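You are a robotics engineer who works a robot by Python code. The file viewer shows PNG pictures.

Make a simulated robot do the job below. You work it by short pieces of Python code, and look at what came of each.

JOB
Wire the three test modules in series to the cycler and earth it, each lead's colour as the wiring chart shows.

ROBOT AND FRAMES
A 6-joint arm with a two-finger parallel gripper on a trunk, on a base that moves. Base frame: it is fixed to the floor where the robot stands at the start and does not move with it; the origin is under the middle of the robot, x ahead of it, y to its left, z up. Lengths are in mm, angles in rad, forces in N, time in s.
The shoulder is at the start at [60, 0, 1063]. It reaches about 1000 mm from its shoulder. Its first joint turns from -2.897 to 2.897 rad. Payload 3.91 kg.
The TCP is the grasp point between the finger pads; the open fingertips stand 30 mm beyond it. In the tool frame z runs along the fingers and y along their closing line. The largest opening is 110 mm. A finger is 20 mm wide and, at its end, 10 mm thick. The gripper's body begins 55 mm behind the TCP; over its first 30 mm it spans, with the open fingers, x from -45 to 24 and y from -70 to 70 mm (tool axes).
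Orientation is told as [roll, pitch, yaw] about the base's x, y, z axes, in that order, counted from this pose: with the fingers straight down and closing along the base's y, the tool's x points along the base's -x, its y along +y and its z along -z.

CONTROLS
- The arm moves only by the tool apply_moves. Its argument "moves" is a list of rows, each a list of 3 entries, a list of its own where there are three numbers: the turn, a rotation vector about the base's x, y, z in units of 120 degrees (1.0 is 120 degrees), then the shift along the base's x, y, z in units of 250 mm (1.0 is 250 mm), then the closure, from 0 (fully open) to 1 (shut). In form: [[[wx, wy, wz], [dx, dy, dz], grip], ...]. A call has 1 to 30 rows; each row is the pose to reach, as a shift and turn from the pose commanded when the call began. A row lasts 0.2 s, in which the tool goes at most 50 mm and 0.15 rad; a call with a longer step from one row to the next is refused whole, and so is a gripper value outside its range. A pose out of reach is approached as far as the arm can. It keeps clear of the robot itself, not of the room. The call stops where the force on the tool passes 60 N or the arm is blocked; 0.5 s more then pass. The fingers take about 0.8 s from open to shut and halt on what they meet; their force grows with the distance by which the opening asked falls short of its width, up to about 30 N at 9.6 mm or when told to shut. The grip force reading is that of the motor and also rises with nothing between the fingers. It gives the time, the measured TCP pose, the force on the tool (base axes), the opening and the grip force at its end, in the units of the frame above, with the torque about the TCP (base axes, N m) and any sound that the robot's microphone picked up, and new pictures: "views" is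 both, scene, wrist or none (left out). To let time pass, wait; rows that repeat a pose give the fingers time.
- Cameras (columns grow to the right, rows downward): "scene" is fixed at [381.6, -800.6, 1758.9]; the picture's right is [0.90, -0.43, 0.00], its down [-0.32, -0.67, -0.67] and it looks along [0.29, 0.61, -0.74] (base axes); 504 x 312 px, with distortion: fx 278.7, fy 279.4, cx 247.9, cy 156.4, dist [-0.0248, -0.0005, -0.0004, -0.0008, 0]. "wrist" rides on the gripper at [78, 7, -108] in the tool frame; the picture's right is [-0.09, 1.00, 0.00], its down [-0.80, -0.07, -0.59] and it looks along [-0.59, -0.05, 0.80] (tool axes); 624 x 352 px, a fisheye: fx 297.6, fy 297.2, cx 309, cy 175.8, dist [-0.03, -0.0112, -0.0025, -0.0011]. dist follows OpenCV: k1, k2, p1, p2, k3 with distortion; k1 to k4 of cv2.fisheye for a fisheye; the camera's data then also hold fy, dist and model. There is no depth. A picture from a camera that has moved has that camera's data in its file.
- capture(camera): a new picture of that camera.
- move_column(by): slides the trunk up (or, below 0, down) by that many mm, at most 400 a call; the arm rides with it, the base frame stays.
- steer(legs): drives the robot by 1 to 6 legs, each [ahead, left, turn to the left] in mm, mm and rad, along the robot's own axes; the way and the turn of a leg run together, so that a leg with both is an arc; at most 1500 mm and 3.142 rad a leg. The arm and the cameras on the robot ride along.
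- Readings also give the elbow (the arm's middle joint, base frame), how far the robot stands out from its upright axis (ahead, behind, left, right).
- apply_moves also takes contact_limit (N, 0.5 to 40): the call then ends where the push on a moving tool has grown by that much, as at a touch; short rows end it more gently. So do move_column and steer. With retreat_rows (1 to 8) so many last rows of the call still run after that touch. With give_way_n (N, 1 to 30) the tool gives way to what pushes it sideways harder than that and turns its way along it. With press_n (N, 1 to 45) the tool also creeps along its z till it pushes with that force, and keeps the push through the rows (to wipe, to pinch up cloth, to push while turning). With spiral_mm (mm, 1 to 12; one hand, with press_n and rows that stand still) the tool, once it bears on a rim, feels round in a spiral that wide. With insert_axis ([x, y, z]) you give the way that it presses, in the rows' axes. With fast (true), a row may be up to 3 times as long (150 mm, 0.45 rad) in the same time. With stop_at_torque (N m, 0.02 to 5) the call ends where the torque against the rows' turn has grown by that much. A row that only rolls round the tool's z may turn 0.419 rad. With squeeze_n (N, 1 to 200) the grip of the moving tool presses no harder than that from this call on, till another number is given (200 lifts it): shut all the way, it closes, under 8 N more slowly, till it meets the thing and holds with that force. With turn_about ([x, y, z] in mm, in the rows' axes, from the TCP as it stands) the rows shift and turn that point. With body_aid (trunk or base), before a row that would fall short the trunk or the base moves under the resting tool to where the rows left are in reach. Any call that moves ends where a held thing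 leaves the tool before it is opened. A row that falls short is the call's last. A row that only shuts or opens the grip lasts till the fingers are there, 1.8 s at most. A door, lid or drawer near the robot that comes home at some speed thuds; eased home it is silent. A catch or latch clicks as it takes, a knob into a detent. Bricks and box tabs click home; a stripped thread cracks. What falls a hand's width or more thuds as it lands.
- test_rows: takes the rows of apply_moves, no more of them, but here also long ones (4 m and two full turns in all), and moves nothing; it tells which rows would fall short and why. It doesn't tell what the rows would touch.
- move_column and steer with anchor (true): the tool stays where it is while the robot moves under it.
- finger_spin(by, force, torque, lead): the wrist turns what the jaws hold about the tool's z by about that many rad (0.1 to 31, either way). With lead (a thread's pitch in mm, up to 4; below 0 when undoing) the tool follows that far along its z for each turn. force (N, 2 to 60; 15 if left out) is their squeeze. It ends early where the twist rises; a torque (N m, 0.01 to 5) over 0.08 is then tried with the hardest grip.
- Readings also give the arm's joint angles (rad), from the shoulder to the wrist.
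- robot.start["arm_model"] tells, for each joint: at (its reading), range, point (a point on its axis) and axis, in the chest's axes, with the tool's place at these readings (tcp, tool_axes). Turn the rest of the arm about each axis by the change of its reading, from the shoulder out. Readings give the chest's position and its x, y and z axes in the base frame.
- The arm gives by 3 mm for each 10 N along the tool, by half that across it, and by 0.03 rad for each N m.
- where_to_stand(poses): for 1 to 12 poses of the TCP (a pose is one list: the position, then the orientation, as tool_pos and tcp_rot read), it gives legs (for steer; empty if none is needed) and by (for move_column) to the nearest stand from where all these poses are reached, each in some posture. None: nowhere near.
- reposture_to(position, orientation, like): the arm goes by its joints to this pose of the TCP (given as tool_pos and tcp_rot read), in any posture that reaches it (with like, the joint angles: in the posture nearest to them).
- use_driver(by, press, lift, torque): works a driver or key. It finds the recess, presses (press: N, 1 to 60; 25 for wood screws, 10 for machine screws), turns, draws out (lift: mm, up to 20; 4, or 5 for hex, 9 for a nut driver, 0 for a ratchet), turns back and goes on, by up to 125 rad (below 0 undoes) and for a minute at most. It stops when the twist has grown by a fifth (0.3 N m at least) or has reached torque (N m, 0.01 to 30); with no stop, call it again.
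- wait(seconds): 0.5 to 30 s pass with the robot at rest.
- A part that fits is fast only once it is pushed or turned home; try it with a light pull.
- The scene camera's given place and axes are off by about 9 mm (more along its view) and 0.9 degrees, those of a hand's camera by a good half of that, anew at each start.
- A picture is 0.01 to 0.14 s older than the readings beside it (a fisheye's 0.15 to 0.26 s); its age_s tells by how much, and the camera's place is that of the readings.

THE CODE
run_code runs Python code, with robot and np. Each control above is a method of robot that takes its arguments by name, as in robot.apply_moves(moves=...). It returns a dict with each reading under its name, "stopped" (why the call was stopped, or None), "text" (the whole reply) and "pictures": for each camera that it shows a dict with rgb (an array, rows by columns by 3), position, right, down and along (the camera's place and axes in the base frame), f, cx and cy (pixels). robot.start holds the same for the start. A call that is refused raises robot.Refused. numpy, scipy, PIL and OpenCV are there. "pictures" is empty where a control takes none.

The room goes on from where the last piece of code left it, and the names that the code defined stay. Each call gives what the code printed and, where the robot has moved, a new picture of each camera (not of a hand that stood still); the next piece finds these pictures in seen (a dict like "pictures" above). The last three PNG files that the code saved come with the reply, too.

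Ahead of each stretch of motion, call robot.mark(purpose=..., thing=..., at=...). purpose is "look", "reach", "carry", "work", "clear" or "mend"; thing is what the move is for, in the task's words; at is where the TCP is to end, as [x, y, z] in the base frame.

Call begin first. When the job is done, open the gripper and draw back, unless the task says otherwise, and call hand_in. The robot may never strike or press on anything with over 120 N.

Request:
begin()

```text
The code runs in /workdir/runs/start0.
time: 0.0
tool_pos: [182.7, 306.0, 1130.9]
tcp_rot: [-0.002, -0.001, 0.001]
ft_force: [-0.3, -0.1, 0.7]
moment: [0.0, -0.02, 0.0]
width: 109.9
gripper_force: 0.0
joint angles: [-1.386, 0.106, 0.0, 1.782, 0.0, 1.253, 1.388]
elbow: [58.8, -0.5, 1496.0]
trunk travel left (down, up): [-478.0, 62.0]
robot x, y, heading: [-0.2, 0.9, 0.001]
stands out: [280.0, 280.0, 376.0, 280.0]
chest position: [-0.4, 1.8, 1063.0]
chest axes: [[1.0, 0.0, 0.0003], [0.0, 1.0, -0.0007], [-0.0003, 0.0007, 1.0]]
at 0 s; pictures: scene, wrist
```

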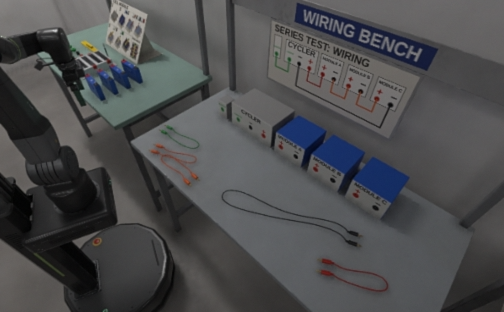

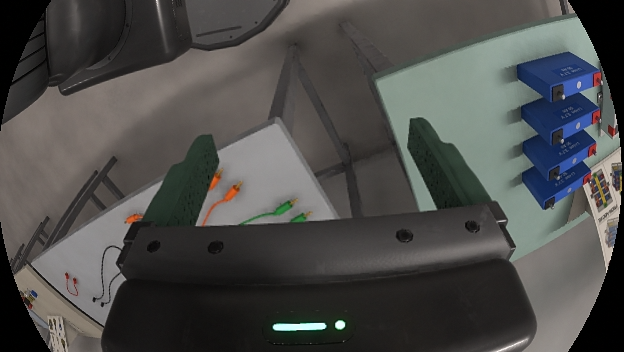

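```python
from PIL import Image
import cv2, json
s=robot.start
print(s.keys())
for k,v in s.items():
    if k not in('pictures','text'): print(k,v)
for c,p in s['pictures'].items():
    print(c,{k:v for k,v in p.items() if k!='rgb'})
sc=s['pictures']['scene']['rgb']
def crop(rgb,x0,y0,x1,y1,k,name):
    im=Image.fromarray(np.asarray(rgb).astype(np.uint8)).crop((x0,y0,x1,y1)); im=im.resize((im.width*k,im.height*k),Image.BICUBIC); im.save(name)
crop(sc,255,0,445,145,6,'a.png')
crop(sc,205,80,425,230,6,'b.png')
crop(sc,120,100,420,312,4,'c.png')
```

```text
dict_keys(['stopped', 'text', 'time', 'tool_pos', 'tcp_rot', 'ft_force', 'moment', 'width', 'gripper_force', 'joint angles', 'elbow', 'trunk travel left (down, up)', 'robot x, y, heading', 'stands out', 'chest position', 'chest axes', 'pictures', 'arm_model'])
stopped None
time 0.0
tool_pos [182.7, 306.0, 1130.9]
tcp_rot [-0.002, -0.001, 0.001]
ft_force [-0.3, -0.1, 0.7]
moment [0.0, -0.02, 0.0]
width 109.9
gripper_force 0.0
joint angles [-1.386, 0.106, 0.0, 1.782, 0.0, 1.253, 1.388]
elbow [58.8, -0.5, 1496.0]
trunk travel left (down, up) [-478.0, 62.0]
robot x, y, heading [-0.2, 0.9, 0.001]
stands out [280.0, 280.0, 376.0, 280.0]
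chest position [-0.4, 1.8, 1063.0]
chest axes [[1.0, 0.0, 0.0003], [0.0, 1.0, -0.0007], [-0.0003, 0.0007, 1.0]]
arm_model {'at': [-1.38666, 0.10577, 0.0, 1.7825, 0.0, 1.25332, 1.38666], 'range': [[-2.86234, 2.86234], [-1.46608, 2.05949], [0.0, 0.0], [0.03491, 2.6529], [-2.86234, 2.86234], [-2.00713, 2.00713], [-3.00197, 3.00197]], 'point': [[60.3, -0.6, -179.9], [60.3, -0.7, 0.1], [62.8, 12.6, 128.4], [59.6, -5.3, 433.0], [76.8, 87.0, 349.6], [183.4, 303.8, 273.3], [183.3, 303.8, 203.3]], 'axis': [[-0.0003, 0.0007, -1.0], [-0.9831, 0.1831, 0.0004], [0.0, 0.0, 0.0], [-0.9831, 0.1831, 0.0004], [0.1739, 0.9342, -0.3116], [-0.9831, 0.1831, 0.0003], [-0.0002, 0.0008, -1.0]], 'slides': [False, False, False, False, False, False, False], 'tcp': [183.3, 303.9, 68.3], 'tool_axes': [[-1.0, 0.0, 0.0002], [0.0, 1.0, 0.0008], [-0.0002, 0.0008, -1.0]]}
scene {'position': array([ 381.6, -800.6, 1758.9]), 'right': array([ 0.9028, -0.4302,  0.    ]), 'down': array([-0.3181, -0.6676, -0.6731]), 'along': array([ 0.2895,  0.6076, -0.7396]), 'f': 278.7, 'cx': 247.9, 'cy': 156.4, 'fy': 279.4, 'dist': array([-0.0248, -0.0005, -0.0004, -0.0008,  0.    ]), 'model': 'radial', 'age_s': 0.031}
wrist {'position': array([ 104.4,  311.3, 1239.2]), 'right': array([8.90e-02, 9.96e-01, 9.00e-04]), 'down': array([ 0.8009, -0.0721,  0.5945]), 'along': array([ 0.5923, -0.0521, -0.804 ]), 'f': 297.6, 'cx': 309.0, 'cy': 175.8, 'fy': 297.2, 'dist': array([-0.03  , -0.0112, -0.0025, -0.0011]), 'model': 'fisheye', 'age_s': 0.189}
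at 0 s; pictures: a.png, b.png, c.png
```

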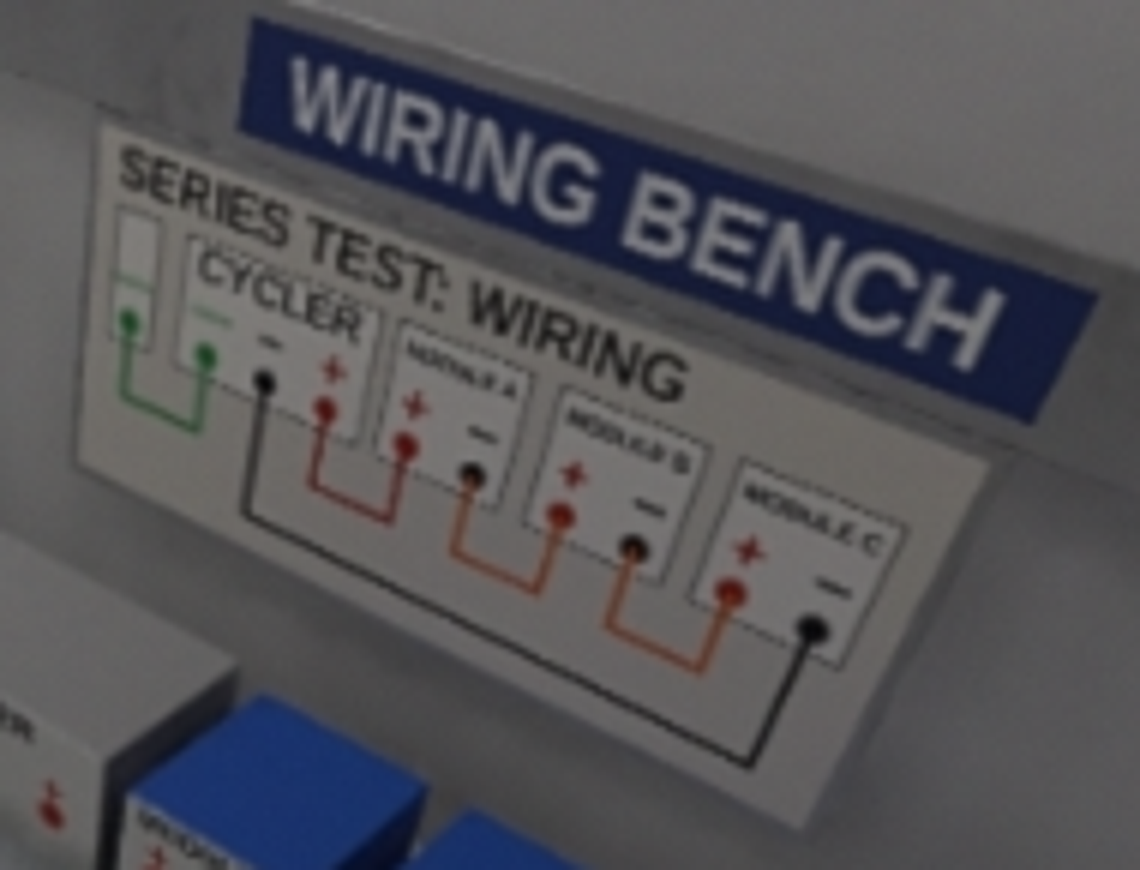

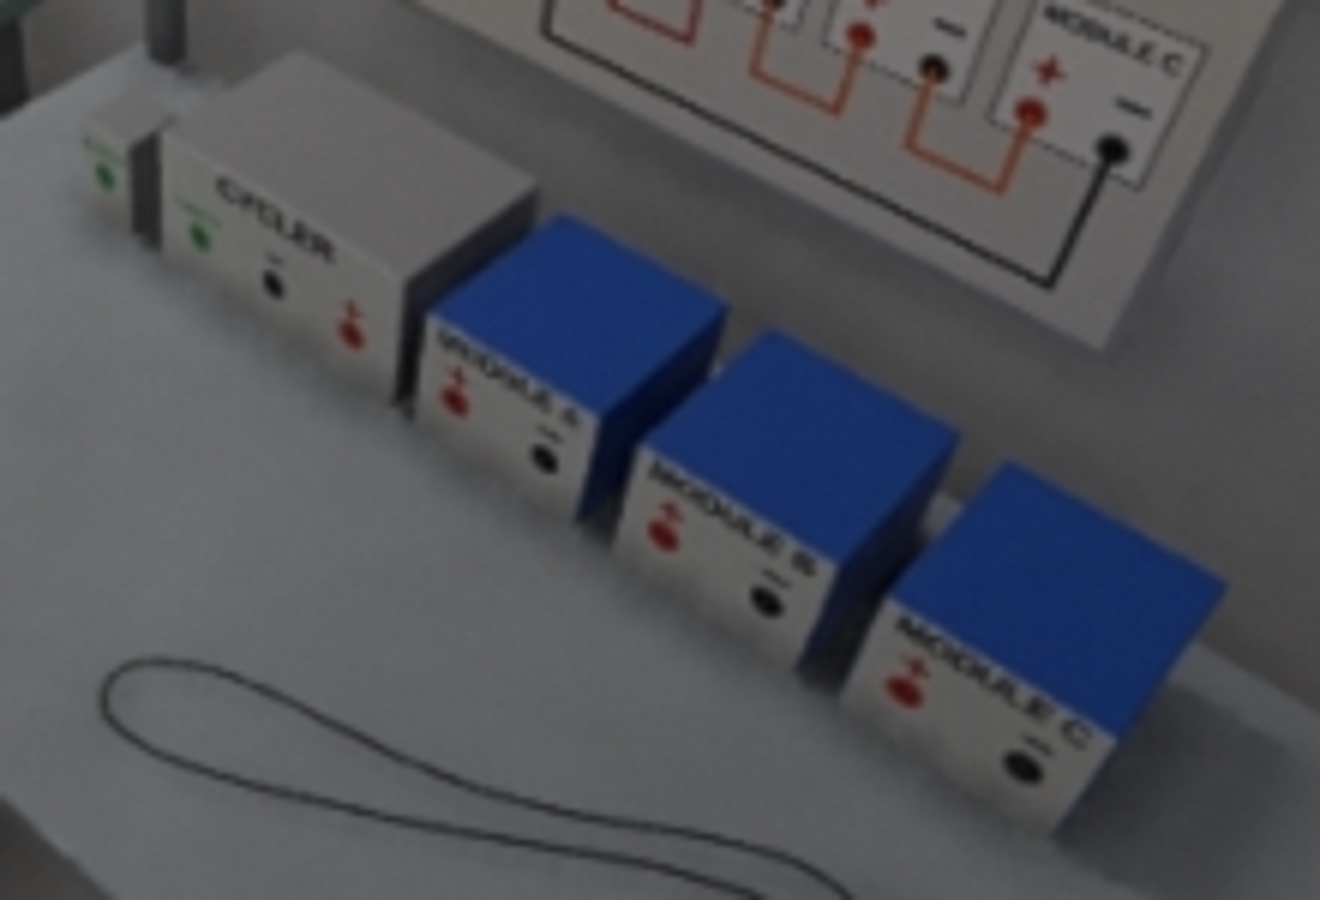

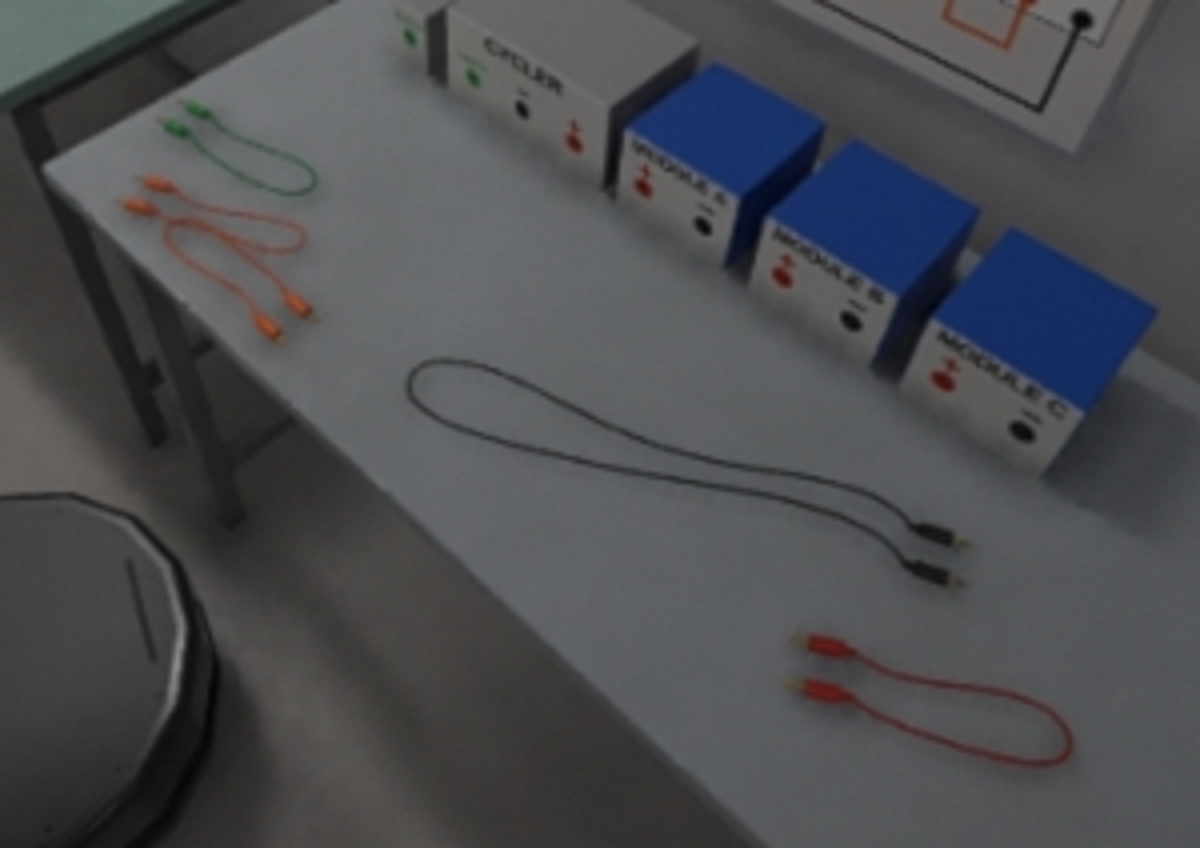

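```python
from scipy.spatial.transform import Rotation as Rot
def avg(cam,n=8):
    ps=[robot.capture(camera=cam)['pictures'][cam] for i in range(n)]
    p=dict(ps[-1]); p['rgb']=np.mean([np.asarray(q['rgb'],float) for q in ps],0)
    p['sd']=np.std([np.asarray(q['rgb'],float) for q in ps],0).mean()
    return p
def K(p): return np.array([[p['f'],0,p['cx']],[0,p['fy'],p['cy']],[0,0,1.]])
def ray(p,u,v):
    pt=np.array([[[u,v]]],float)
    if p['model']=='fisheye': n=cv2.fisheye.undistortPoints(pt,K(p),np.array(p['dist'],float))[0,0]
    else: n=cv2.undistortPoints(pt,K(p),np.array(p['dist'],float))[0,0]
    d=n[0]*np.array(p['right'])+n[1]*np.array(p['down'])+np.array(p['along'])
    return np.array(p['position'],float),d/np.linalg.norm(d)
def proj(p,X):
    X=np.atleast_2d(np.array(X,float))-p['position']
    c=np.stack([X@p['right'],X@p['down'],X@p['along']],1)
    if p['model']=='fisheye':
        r=np.hypot(c[:,0],c[:,1]); th=np.arctan2(r,c[:,2]); k=p['dist']
        td=th*(1+k[0]*th**2+k[1]*th**4+k[2]*th**6+k[3]*th**8)
        return np.stack([p['f']*td*c[:,0]/r+p['cx'],p['fy']*td*c[:,1]/r+p['cy']],1)
    return cv2.projectPoints(c,np.zeros(3),np.zeros(3),K(p),np.array(p['dist'],float))[0][:,0]
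def onplane(p,u,v,val,ax=2):
    o,d=ray(p,u,v); return o+d*(val-o[ax])/d[ax]
def tri(obs):
    A=np.zeros((3,3));b=np.zeros(3);rs=[ray(*o) for o in obs]
    for o,d in rs:
        M=np.eye(3)-np.outer(d,d);A+=M;b+=M@o
    X=np.linalg.solve(A,b)
    return X,[np.linalg.norm(np.cross(X-o,d)) for o,d in rs]
from PIL import ImageDraw
def crop(p,x0,y0,x1,y1,k,name,gain=1.0,grid=10,marks=None):
    rgb=p['rgb'] if isinstance(p,dict) else p
    im=Image.fromarray(np.clip(np.asarray(rgb,float)*gain,0,255).astype(np.uint8)).crop((x0,y0,x1,y1)); im=im.resize((im.width*k,im.height*k),Image.BICUBIC)
    d=ImageDraw.Draw(im)
    if grid:
        for x in range((x0//grid+1)*grid,x1,grid):
            X=(x-x0+0.5)*k; d.line([X,0,X,8],fill=(255,255,0)); d.text((X+2,8),str(x),fill=(255,255,0))
        for y in range((y0//grid+1)*grid,y1,grid):
            Y=(y-y0+0.5)*k; d.line([0,Y,8,Y],fill=(255,255,0)); d.text((10,Y-5),str(y),fill=(255,255,0))
    if marks is not None:
        for u,v in marks:
            X=(u-x0+0.5)*k;Y=(v-y0+0.5)*k; d.line([X-4,Y,X+4,Y],fill=(0,255,255)); d.line([X,Y-4,X,Y+4],fill=(0,255,255))
    im.save(name)
np.set_printoptions(precision=3,suppress=True,linewidth=160)
S0=avg('scene'); W0=avg('wrist'); print(S0['sd'],W0['sd'])
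crop(S0,125,110,225,200,11,'a.png',1.6)
crop(W0,180,105,350,235,7,'b.png',1.3)
crop(W0,0,150,180,352,5,'c.png',1.3)
```

```text
0.6917706168551406 3.3493637527899467
at 0 s; pictures: a.png, b.png, c.png
```

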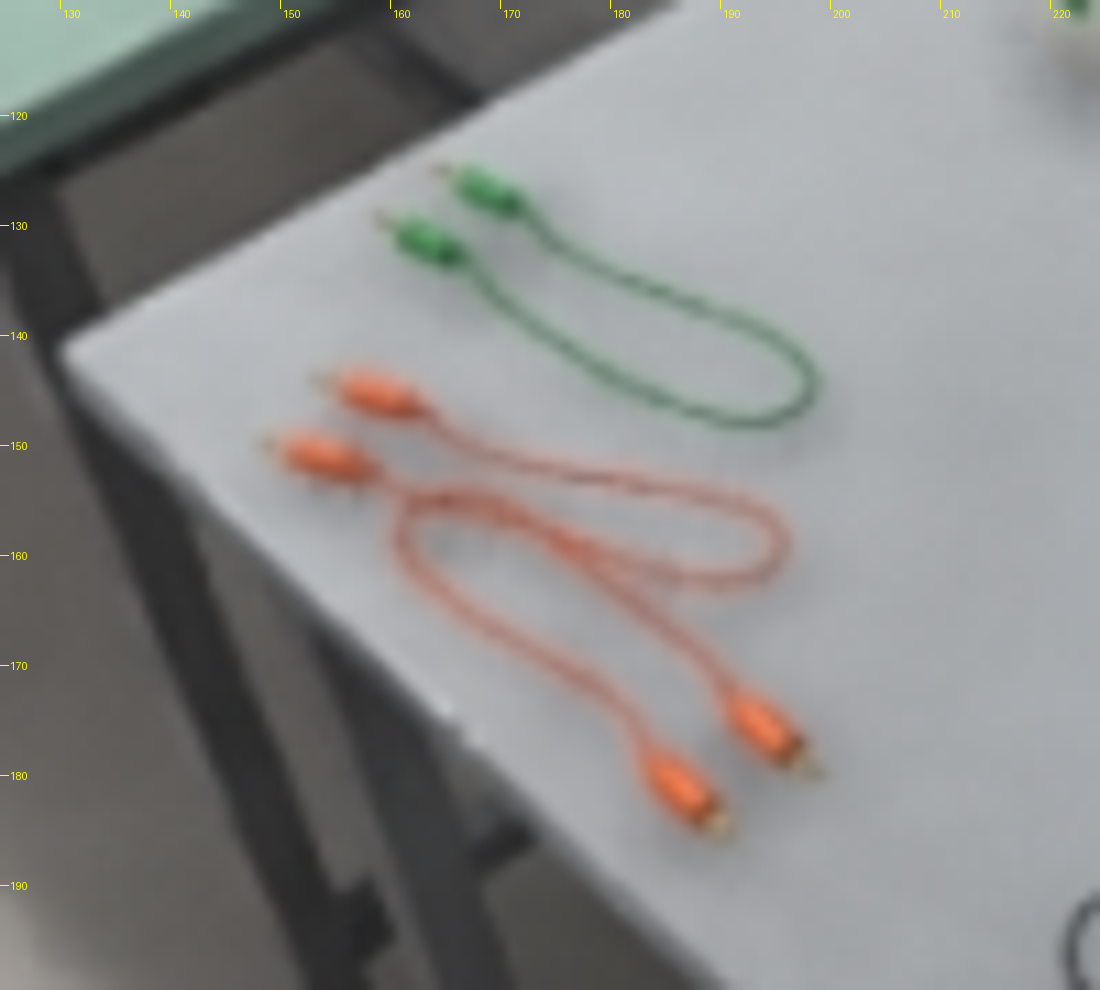

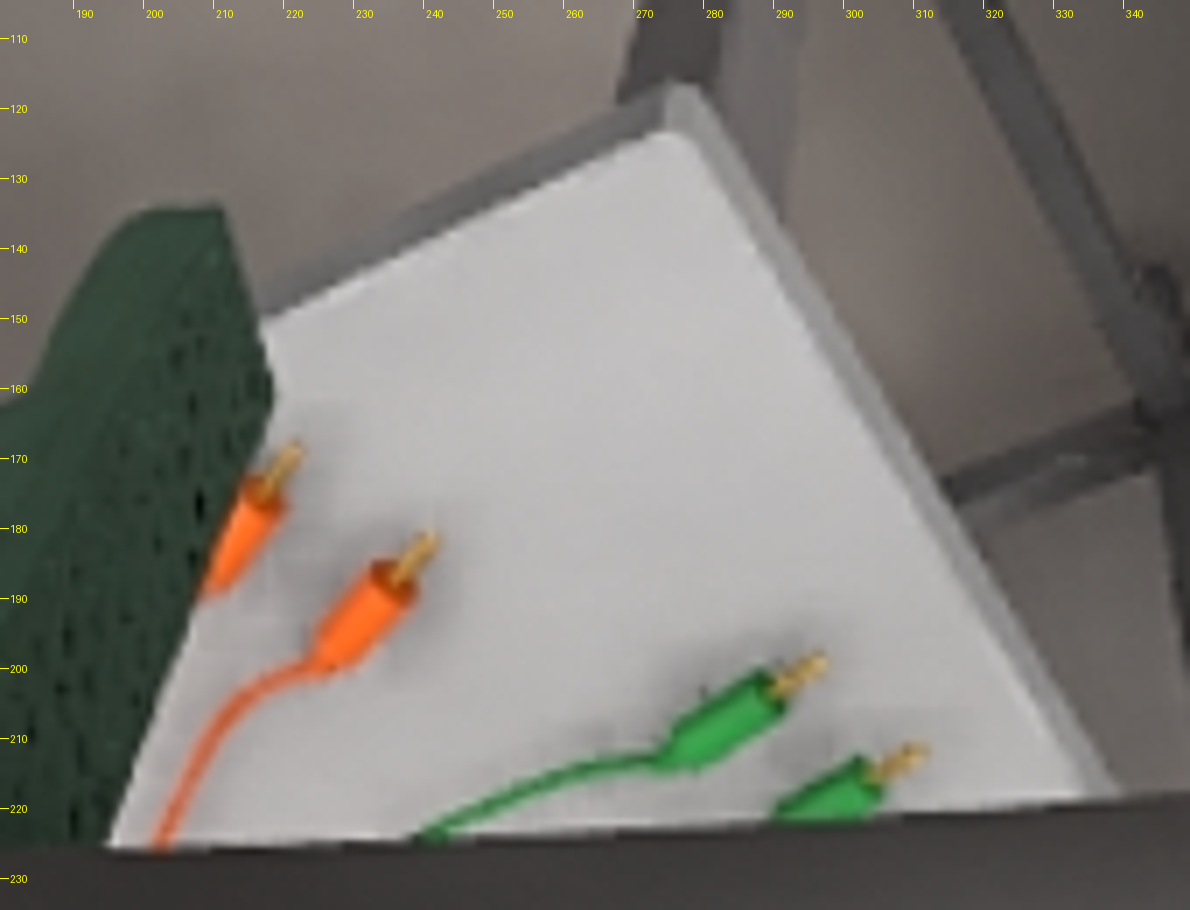

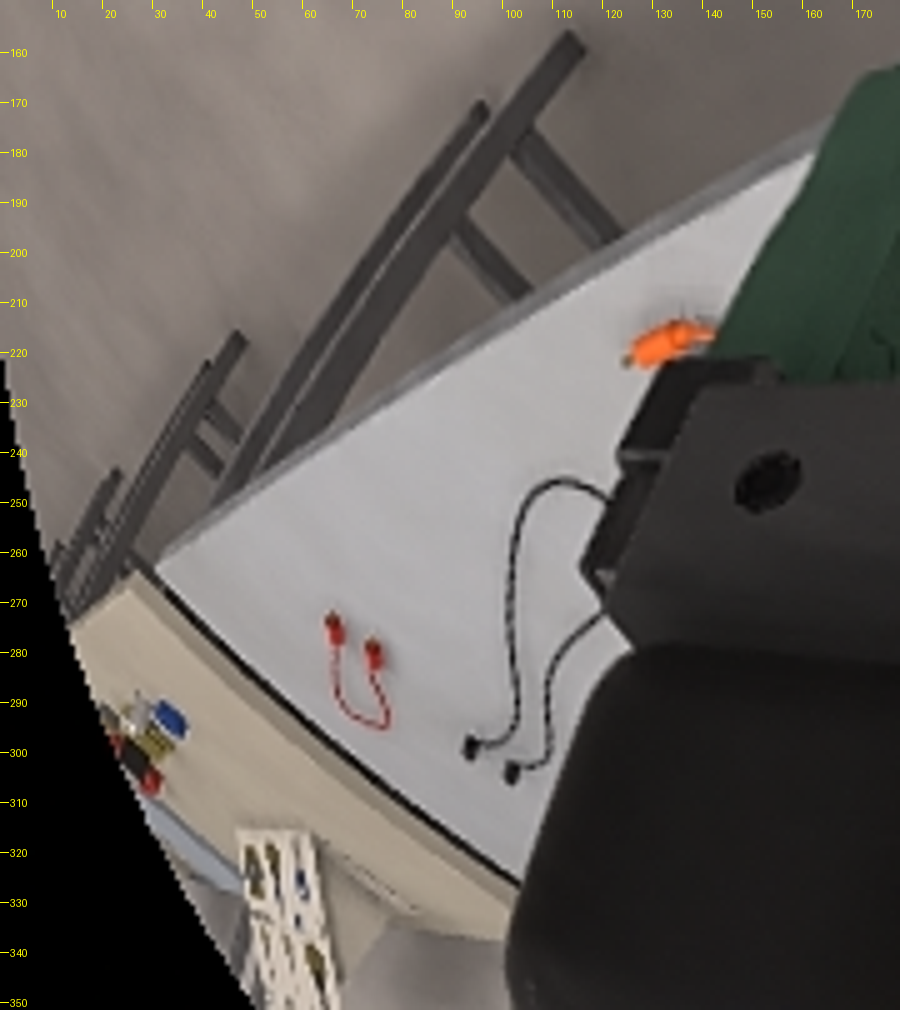

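```python
pairs={'corner':((130,141.5),(276,123)),'g1':((158.6,129),(297.3,198.5)),'g2':((163.8,124.5),(311.5,211.5)),'o1':((148.3,149.5),(222,168)),'o2':((153,143.7),(241.7,181)),
'r1':((325.7,272.8),(66.5,275.5)),'r2':((326.7,261.3),(74.3,280.5)),'k1':((352.5,243.2),(93.7,299)),'k2':((353.6,233.6),(102,304.2))}
for k,(a,b) in pairs.items(): print(k,*tri([(S0,*a),(W0,*b)]))
crop(S0,210,80,340,175,9,'a.png',1.8)
crop(S0,295,125,425,225,9,'b.png',1.8)
crop(S0,300,215,400,305,11,'c.png',1.8)
```

```text
corner [284.138 249.094 864.704] [np.float64(0.09019357525886695), np.float64(0.09019357525888945)]
g1 [420.92  265.137 872.5  ] [np.float64(1.86703992023079), np.float64(1.8670399202309365)]
g2 [451.283 285.736 873.054] [np.float64(1.5899799250801157), np.float64(1.58997992507998)]
o1 [349.028 154.155 871.34 ] [np.float64(0.7516488387386184), np.float64(0.751648838738564)]
o2 [376.084 180.552 872.109] [np.float64(0.5245398714356909), np.float64(0.5245398714356998)]
r1 [ 742.037 -619.223  866.157] [np.float64(2.35726829188326), np.float64(2.357268291883279)]
r2 [ 766.466 -590.49   865.775] [np.float64(1.8172123198315502), np.float64(1.8172123198314911)]
k1 [ 884.11  -577.147  863.872] [np.float64(1.99968510066882), np.float64(1.9996851006683973)]
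k2 [ 911.47  -550.22   864.054] [np.float64(2.8317734643682733), np.float64(2.8317734643683314)]
at 0 s; pictures: a.png, b.png, c.png
```

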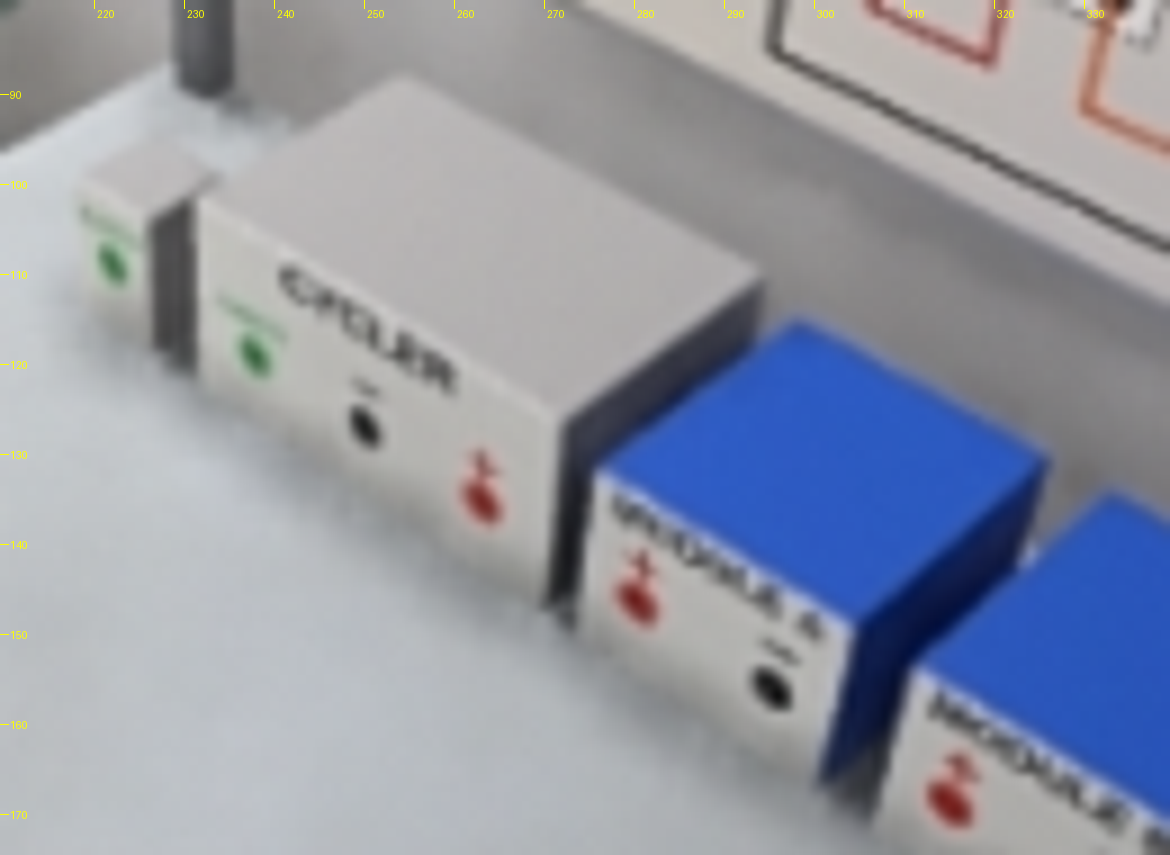

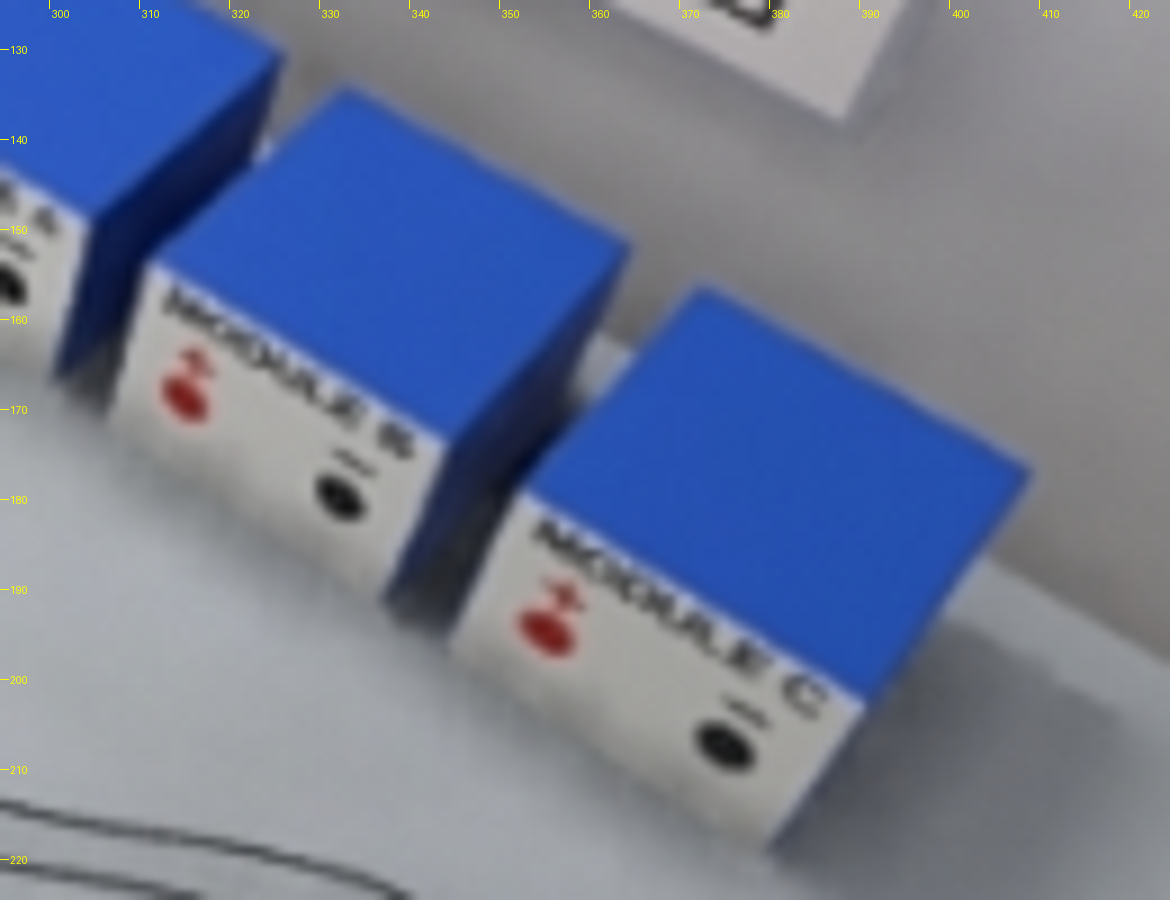

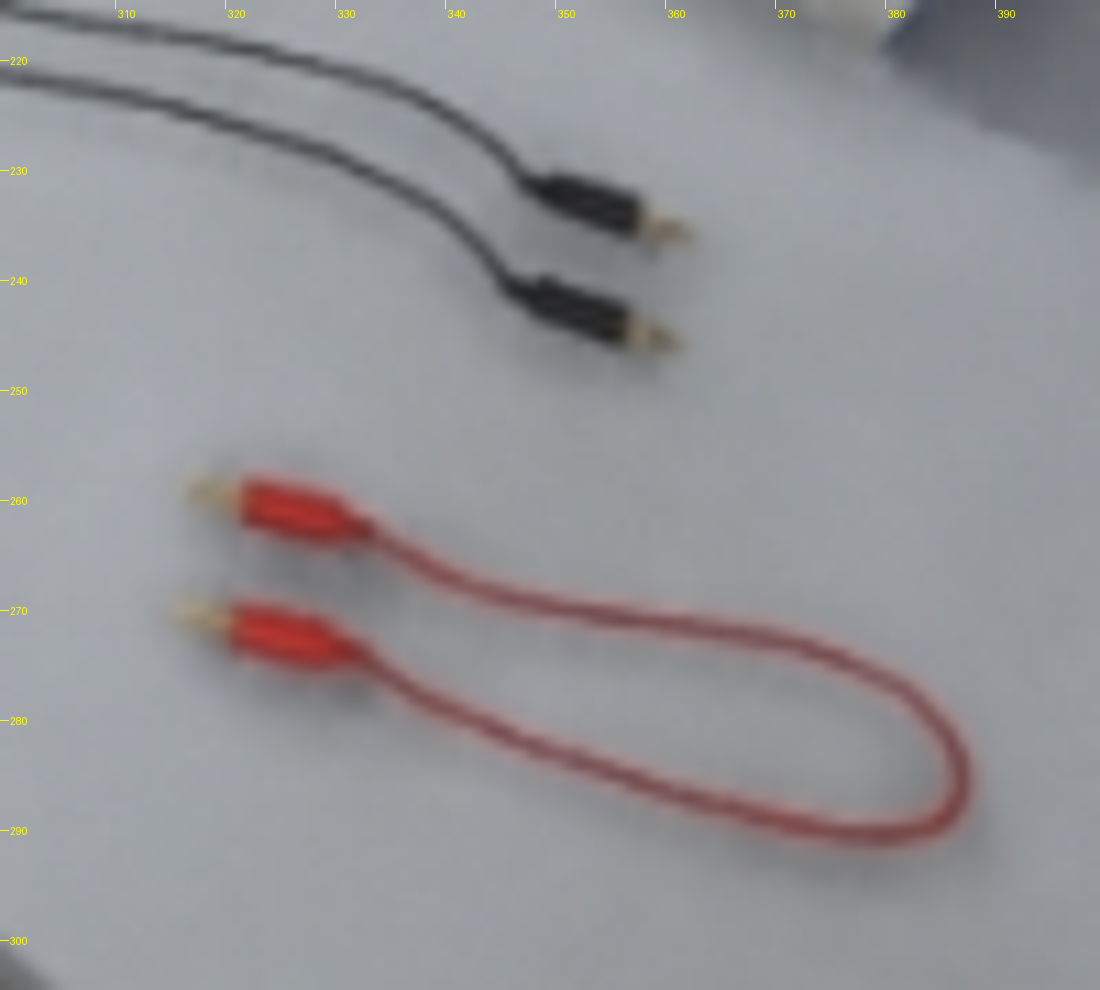

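```python
ZT=862
for n,uv in dict(corner=(130,141.5),edge=(190,200),edge2=(311,311),backL=(228,87),cyB=(270.5,147),AB=(301,167),BB=(337.3,191.5),CB=(380,219.3),CBl=(344.5,196),postB=(226.5,118.5),backR=(472,231),R2=(440,311)).items():
    print(n,onplane(S0,*uv,ZT))
a=onplane(S0,130,141.5,ZT);b=onplane(S0,311,311,ZT); print(np.degrees(np.arctan2(*(a-b)[1::-1])))
a=onplane(S0,226.5,118.5,ZT);b=onplane(S0,380,219.3,ZT); print(np.degrees(np.arctan2(*(a-b)[1::-1])))
xs=np.arange(1400,-300,-1.6); ys=np.arange(800,-1200,-1.6)
XX,YY=np.meshgrid(xs,ys,indexing='ij')
uv=proj(S0,np.stack([XX.ravel(),YY.ravel(),np.full(XX.size,ZT+4.)],1)).reshape(XX.shape+(2,)).astype(np.float32)
im=cv2.remap(np.clip(S0['rgb']*1.6,0,255).astype(np.uint8),uv[...,0],uv[...,1],cv2.INTER_CUBIC)
for x in range(-200,1400,100): cv2.putText(im,str(x),(0,int((1400-x)/1.6)),0,0.4,(255,255,0))
for y in range(-1100,800,100): cv2.putText(im,str(y),(int((800-y)/1.6),12),0,0.4,(255,255,0))
Image.fromarray(im).save('a.png')
crop(S0,0,0,504,312,3,'b.png',1.8,grid=50)
crop(W0,0,0,624,352,2,'c.png',1.3,grid=50)
```

```text
corner [283.769 252.198 862.   ]
edge [ 436.8  -171.32  862.  ]
edge2 [ 637.51  -691.377  862.   ]
backL [858.278 460.209 862.   ]
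cyB [848.771 -56.05  862.   ]
AB [ 908.674 -214.356  862.   ]
BB [ 969.135 -381.941  862.   ]
CB [1033.676 -548.949  862.   ]
CBl [ 981.236 -411.158  862.   ]
postB [745.929 211.07  862.   ]
backR [1298.933 -730.607  862.   ]
R2 [ 978.927 -859.796  862.   ]
110.55076636688338
110.73690476474474
at 0 s; pictures: a.png, b.png, c.png
```

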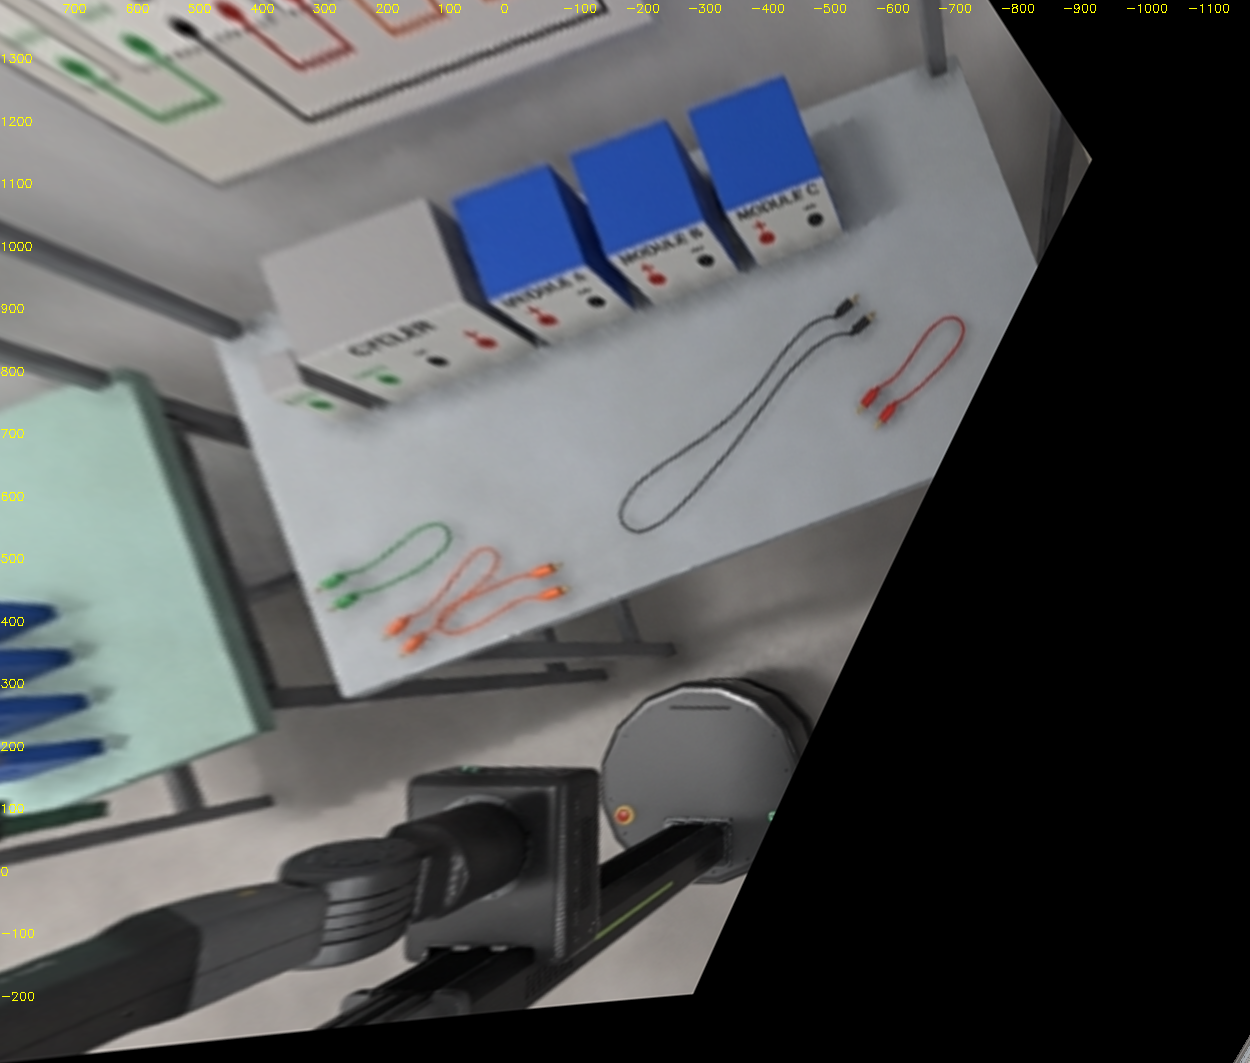

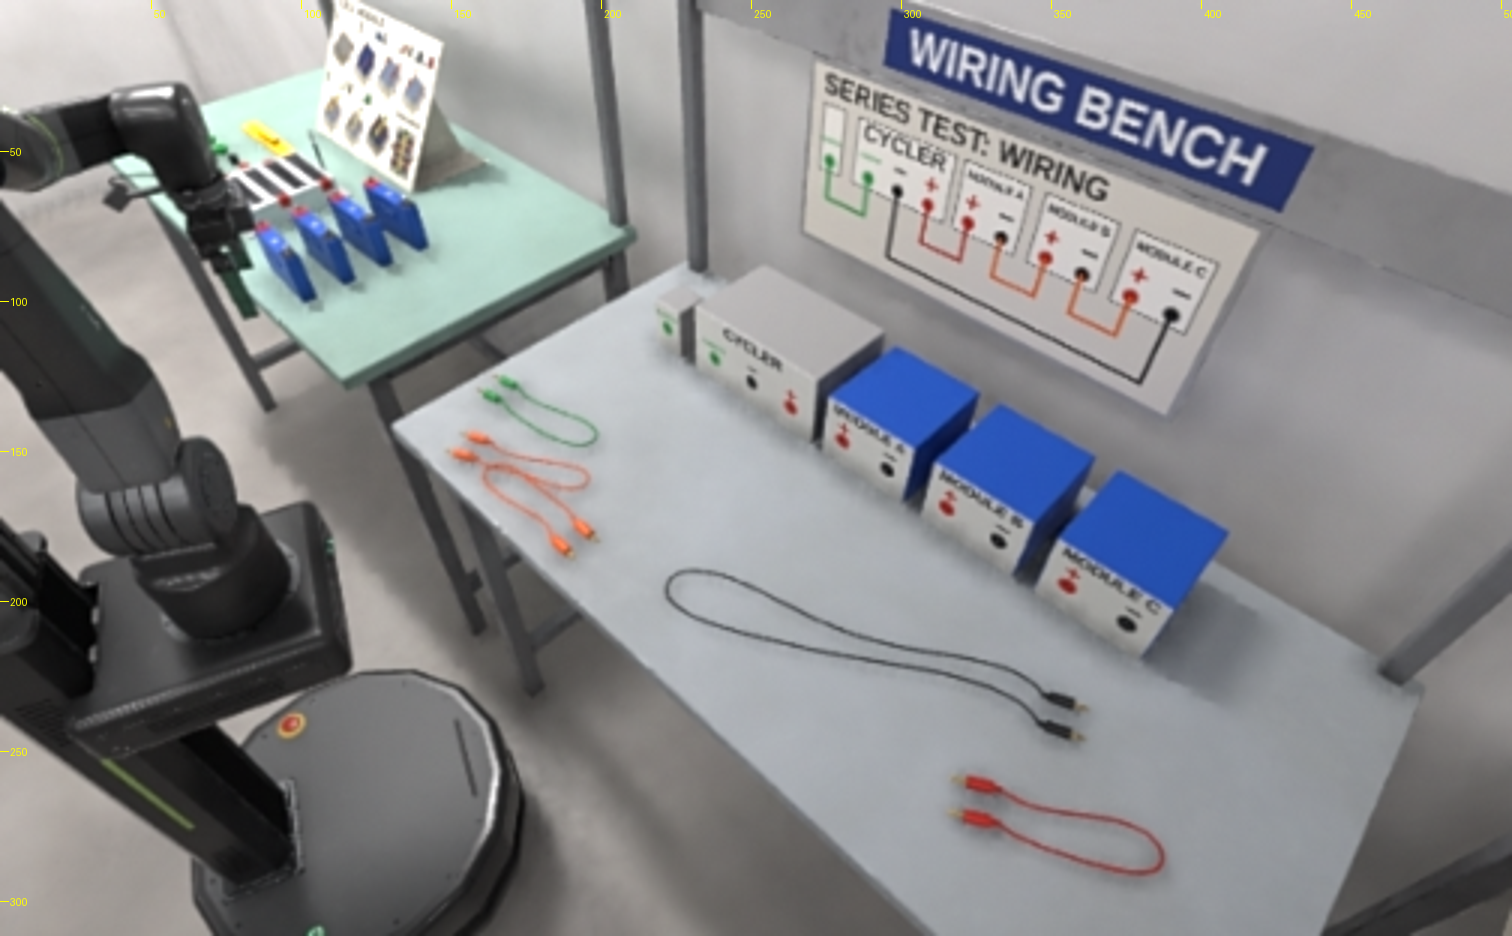

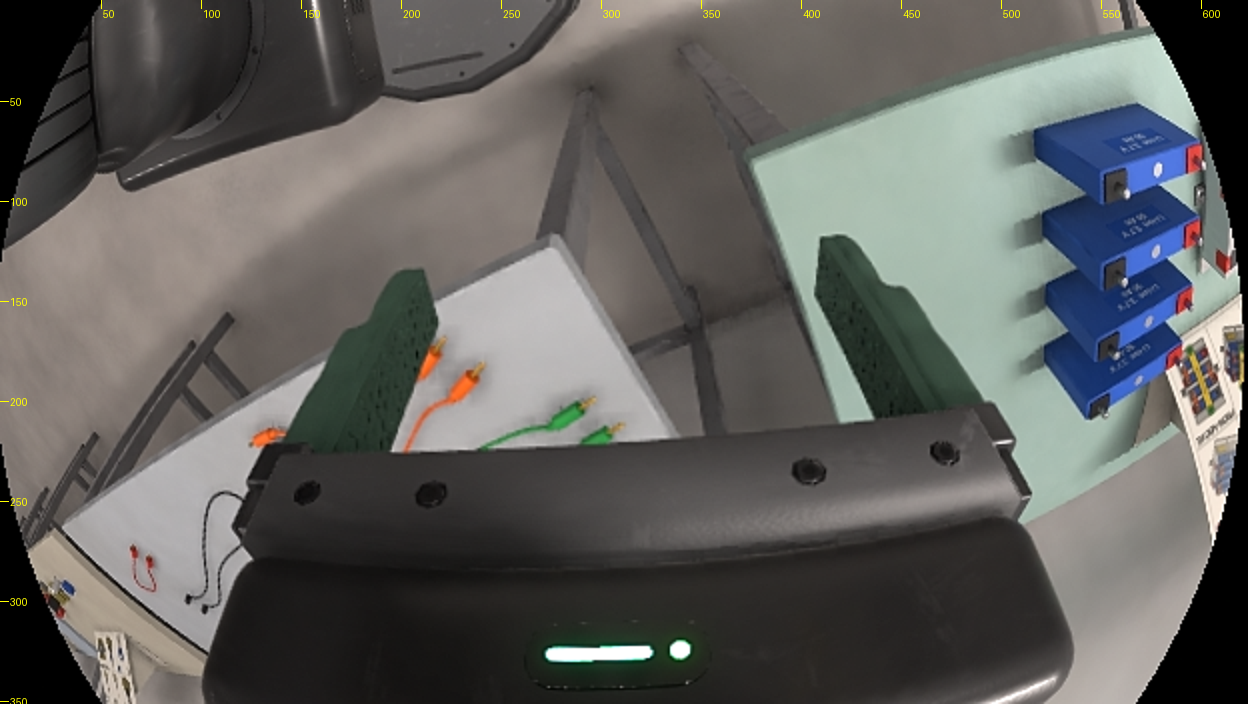

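```python
PH=np.radians(20.65)
def setB(ph):
    global PH,BM,EA,EB
    PH=ph; BM=Rot.from_euler('z',ph).as_matrix(); EA=BM[:,0]; EB=BM[:,1]
setB(PH)
toB=lambda X: np.array(X,float)@BM
frB=lambda X: np.array(X,float)@BM.T
def onface(p,u,v,a):
    o,d=ray(p,u,v); return o+d*(a-o@EA)/(d@EA)
sockpx={'E':(222,108.8),'cE':(237.8,118.8),'c-':(250,126.8),'c+':(263,135.3),'A+':(280.3,146.7),'A-':(295.2,156),'B+':(315,168.8),'B-':(332.2,179.7),'C+':(355.3,194.8),'C-':(375,207.3)}
for k,uv in sockpx.items(): print(k,toB(onface(S0,*uv,773)))
for uv in [(271.5,126),(304.7,149),(344.5,173.7),(390.7,202.8),(226,103.5)]: print('top',toB(onface(S0,*uv,774)))
plugpx={'g1':((158.6,129),(167,133.3)),'g2':((163.8,124.5),(172.3,128.6)),'o1':((148.3,149.5),(159,152.3)),'o2':((153,143.7),(163.5,146.6)),'o3':((191,185.2),(183,178)),'o4':((199.3,179.8),(190.7,172.7)),
'k1':((361.3,246),(345.3,240.5)),'k2':((362.3,236),(346.8,231)),'r1':((315.5,270),(333,274.3)),'r2':((316.5,258.8),(333.5,263))}
PL={}
for k,(t,e) in plugpx.items():
    T=toB(onplane(S0,*t,ZT+7));E=toB(onplane(S0,*e,ZT+7)); d=T-E
    PL[k]=(E+0.42*d,np.degrees(np.arctan2(d[1],d[0]))); print(k,PL[k],np.linalg.norm(d))
AM=robot.start['arm_model']
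def fk(q):
    R=np.eye(3);t=np.zeros(3);pts=[]
    for i in range(7):
        ax=np.array(AM['axis'][i]);p=np.array(AM['point'][i]); pts.append(R@p+t)
        if np.linalg.norm(ax)<.5: continue
        Ri=Rot.from_rotvec(ax/np.linalg.norm(ax)*(q[i]-AM['at'][i])).as_matrix()
        t=R@(p-Ri@p)+t; R=R@Ri
    return R@np.array(AM['tcp'])+t,R@np.array(AM['tool_axes']).T,pts
from scipy.optimize import least_squares
R0=np.diag([-1.,1,-1])
def Rtool(yawB,tilt): return Rot.from_euler('z',PH+np.radians(yawB)).as_matrix()@Rot.from_euler('y',-np.radians(tilt)).as_matrix()@R0
def ik(P,R,chest,head,q0=None):
    H=Rot.from_euler('z',head).as_matrix(); P=H.T@(P-chest);R=H.T@R
    if q0 is None:
        w=P-205*R[:,2]; az=np.arctan2(w[1],w[0]-60); yaw=np.arctan2(-R[0,1],R[1,1])
        q0=[-az,0.6,0,1.3,0,1.2,-((yaw-az+np.pi)%(2*np.pi)-np.pi)]
    def f(q):
        p,r,_=fk(q); return np.r_[(p-P)/300,Rot.from_matrix(r@R.T).as_rotvec(),q[2]]
    s=least_squares(f,q0); return s.x,np.linalg.norm(s.fun)*300
for stand in [(20,-430),(20,-500)]:
    ch=frB([*stand,1063]); print(stand)
    for k,(c,y) in PL.items():
        R=Rtool(y,20); print(' ',k,*ik(frB(c)-25*R[:,2],R,ch,PH))
    for k in ['E','A-','C-']:
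        R=Rtool(0,20); print(' ',k,*ik(onface(S0,*sockpx[k],773)-18*EA-25*R[:,2],R,ch,PH))
t=np.linspace(0,2*np.pi,60); c=frB([20,-480,0]); ring=c+np.stack([300*np.cos(t),300*np.sin(t),0*t],1)
crop(S0,0,0,504,312,2,'b.png',1.8,grid=50,marks=proj(S0,ring))
crop(W0,0,0,624,352,2,'c.png',1.3,grid=50,marks=proj(W0,ring))
```

```text
E [773.    -36.396 906.088]
cE [ 773.    -146.406  906.801]
c- [ 773.    -225.772  905.66 ]
c+ [ 773.    -305.661  904.686]
A+ [ 773.    -405.255  903.013]
A- [ 773.    -485.04   904.556]
B+ [ 773.    -584.163  904.187]
B- [ 773.    -664.042  905.056]
C+ [ 773.    -764.273  903.953]
C- [ 773.    -843.02   904.926]
top [ 774.    -348.009  984.839]
top [ 774.    -520.456  971.266]
top [ 774.    -698.435  970.62 ]
top [ 774.    -876.404  968.499]
top [774.    -68.032 953.94 ]
g1 (array([497.   ,  73.785, 869.   ]), np.float64(100.83664213786807)) 54.77395657781132
g2 (array([533.254,  82.82 , 869.   ]), np.float64(101.57693041932603)) 55.09492970510745
o1 (array([396.079,  -4.336, 869.   ]), np.float64(115.57184855520332)) 53.96604893159287
o2 (array([430.344,  11.046, 869.   ]), np.float64(114.28993749147223)) 54.47172192115403
o3 (array([ 392.106, -236.841,  869.   ]), np.float64(-90.00225439533945)) 51.68181509648582
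o4 (array([ 431.332, -238.448,  869.   ]), np.float64(-88.78737578437712)) 53.836382308637845
k1 (array([ 618.376, -850.308,  869.   ]), np.float64(-68.12328055784317)) 53.49216480959617
k2 (array([ 653.249, -835.263,  869.   ]), np.float64(-67.28293410859939)) 52.960284278262904
r1 (array([ 472.778, -840.763,  869.   ]), np.float64(119.32623682000403)) 54.70597912154213
r2 (array([ 504.767, -822.291,  869.   ]), np.float64(118.89649494772719)) 54.57361044239042
(20, -430)
  g1 [-0.881  1.004 -0.     1.118  0.366  0.826 -1.103] 8.031656269870743e-07
  g2 [-0.845  1.064 -0.     0.987  0.354  0.908 -1.121] 4.044700643298523e-07
  o1 [-0.909  0.836 -0.     1.482  0.481  0.722 -1.456] 1.5710470933671876e-13
  o2 [-0.879  0.884 -0.     1.375  0.453  0.777 -1.425] 2.799158565889354e-13
  o3 [-0.869  0.749 -0.     1.87  -0.308  0.818  2.685] 5.150778870151821e-12
  o4 [-0.799  0.782  0.     1.789 -0.331  0.849  2.604] 4.784845498987043e-13
  k1 [ 0.499  1.033  0.     1.193 -0.357  0.673  0.944] 1.0461281624618469e-11
  k2 [ 0.453  1.07  -0.     1.107 -0.347  0.728  0.955] 5.4289735988135254e-12
  r1 [ 0.737  1.076  0.     1.006  0.11   1.393 -2.858] 7.097986762879845e-08
  r2 [ 0.684  1.092 -0.     0.966  0.129  1.41  -2.801] 1.3442797402480785e-07
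  E [-0.673  1.193  0.     0.702 -0.259  0.986  0.788] 3.0124868814918367e-12
  A- [-0.018  0.942 -0.     1.199 -0.011  0.652  0.026] 3.3487129773548494e-09
  C- [ 0.517  1.209  0.     0.584  0.196  1.05  -0.589] 4.572693011014549e-12
(20, -500)
  g1 [-0.95   1.1   -0.     0.915  0.319  0.907 -0.98 ] 6.831777605028454e-07
  g2 [-0.914  1.166  0.     0.768  0.313  0.997 -1.002] 6.657339939769172e-13
  o1 [-0.99   0.912  0.     1.315  0.43   0.776 -1.315] 9.4441411791813e-14
  o2 [-0.958  0.963 -0.     1.203  0.408  0.835 -1.291] 1.165454330330035e-06
  o3 [-0.969  0.807 -0.     1.709 -0.244  0.932  2.716] 2.834006677387282e-06
  o4 [-0.902  0.839  0.     1.634 -0.27   0.961  2.639] 9.162032520472361e-07
  k1 [ 0.396  0.973 -0.     1.345 -0.434  0.619  1.123] 1.4206849588134083e-10
  k2 [ 0.351  1.011 -0.     1.253 -0.413  0.677  1.121] 4.312949444088766e-11
  r1 [ 0.65   0.986 -0.     1.201  0.142  1.278 -2.796] 4.745731421514339e-09
  r2 [ 0.595  1.005 -0.     1.155  0.162  1.298 -2.739] 6.481385129054233e-09
  E [-0.745  1.321 -0.     0.426 -0.258  1.147  0.822] 2.9632888245598257e-08
  A- [-0.135  0.939 -0.     1.218 -0.078  0.64   0.19 ] 2.0399916047627055e-08
  C- [ 0.428  1.115 -0.     0.789  0.178  0.925 -0.513] 1.120980223922477e-06
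at 0 s; pictures: b.png, c.png
```

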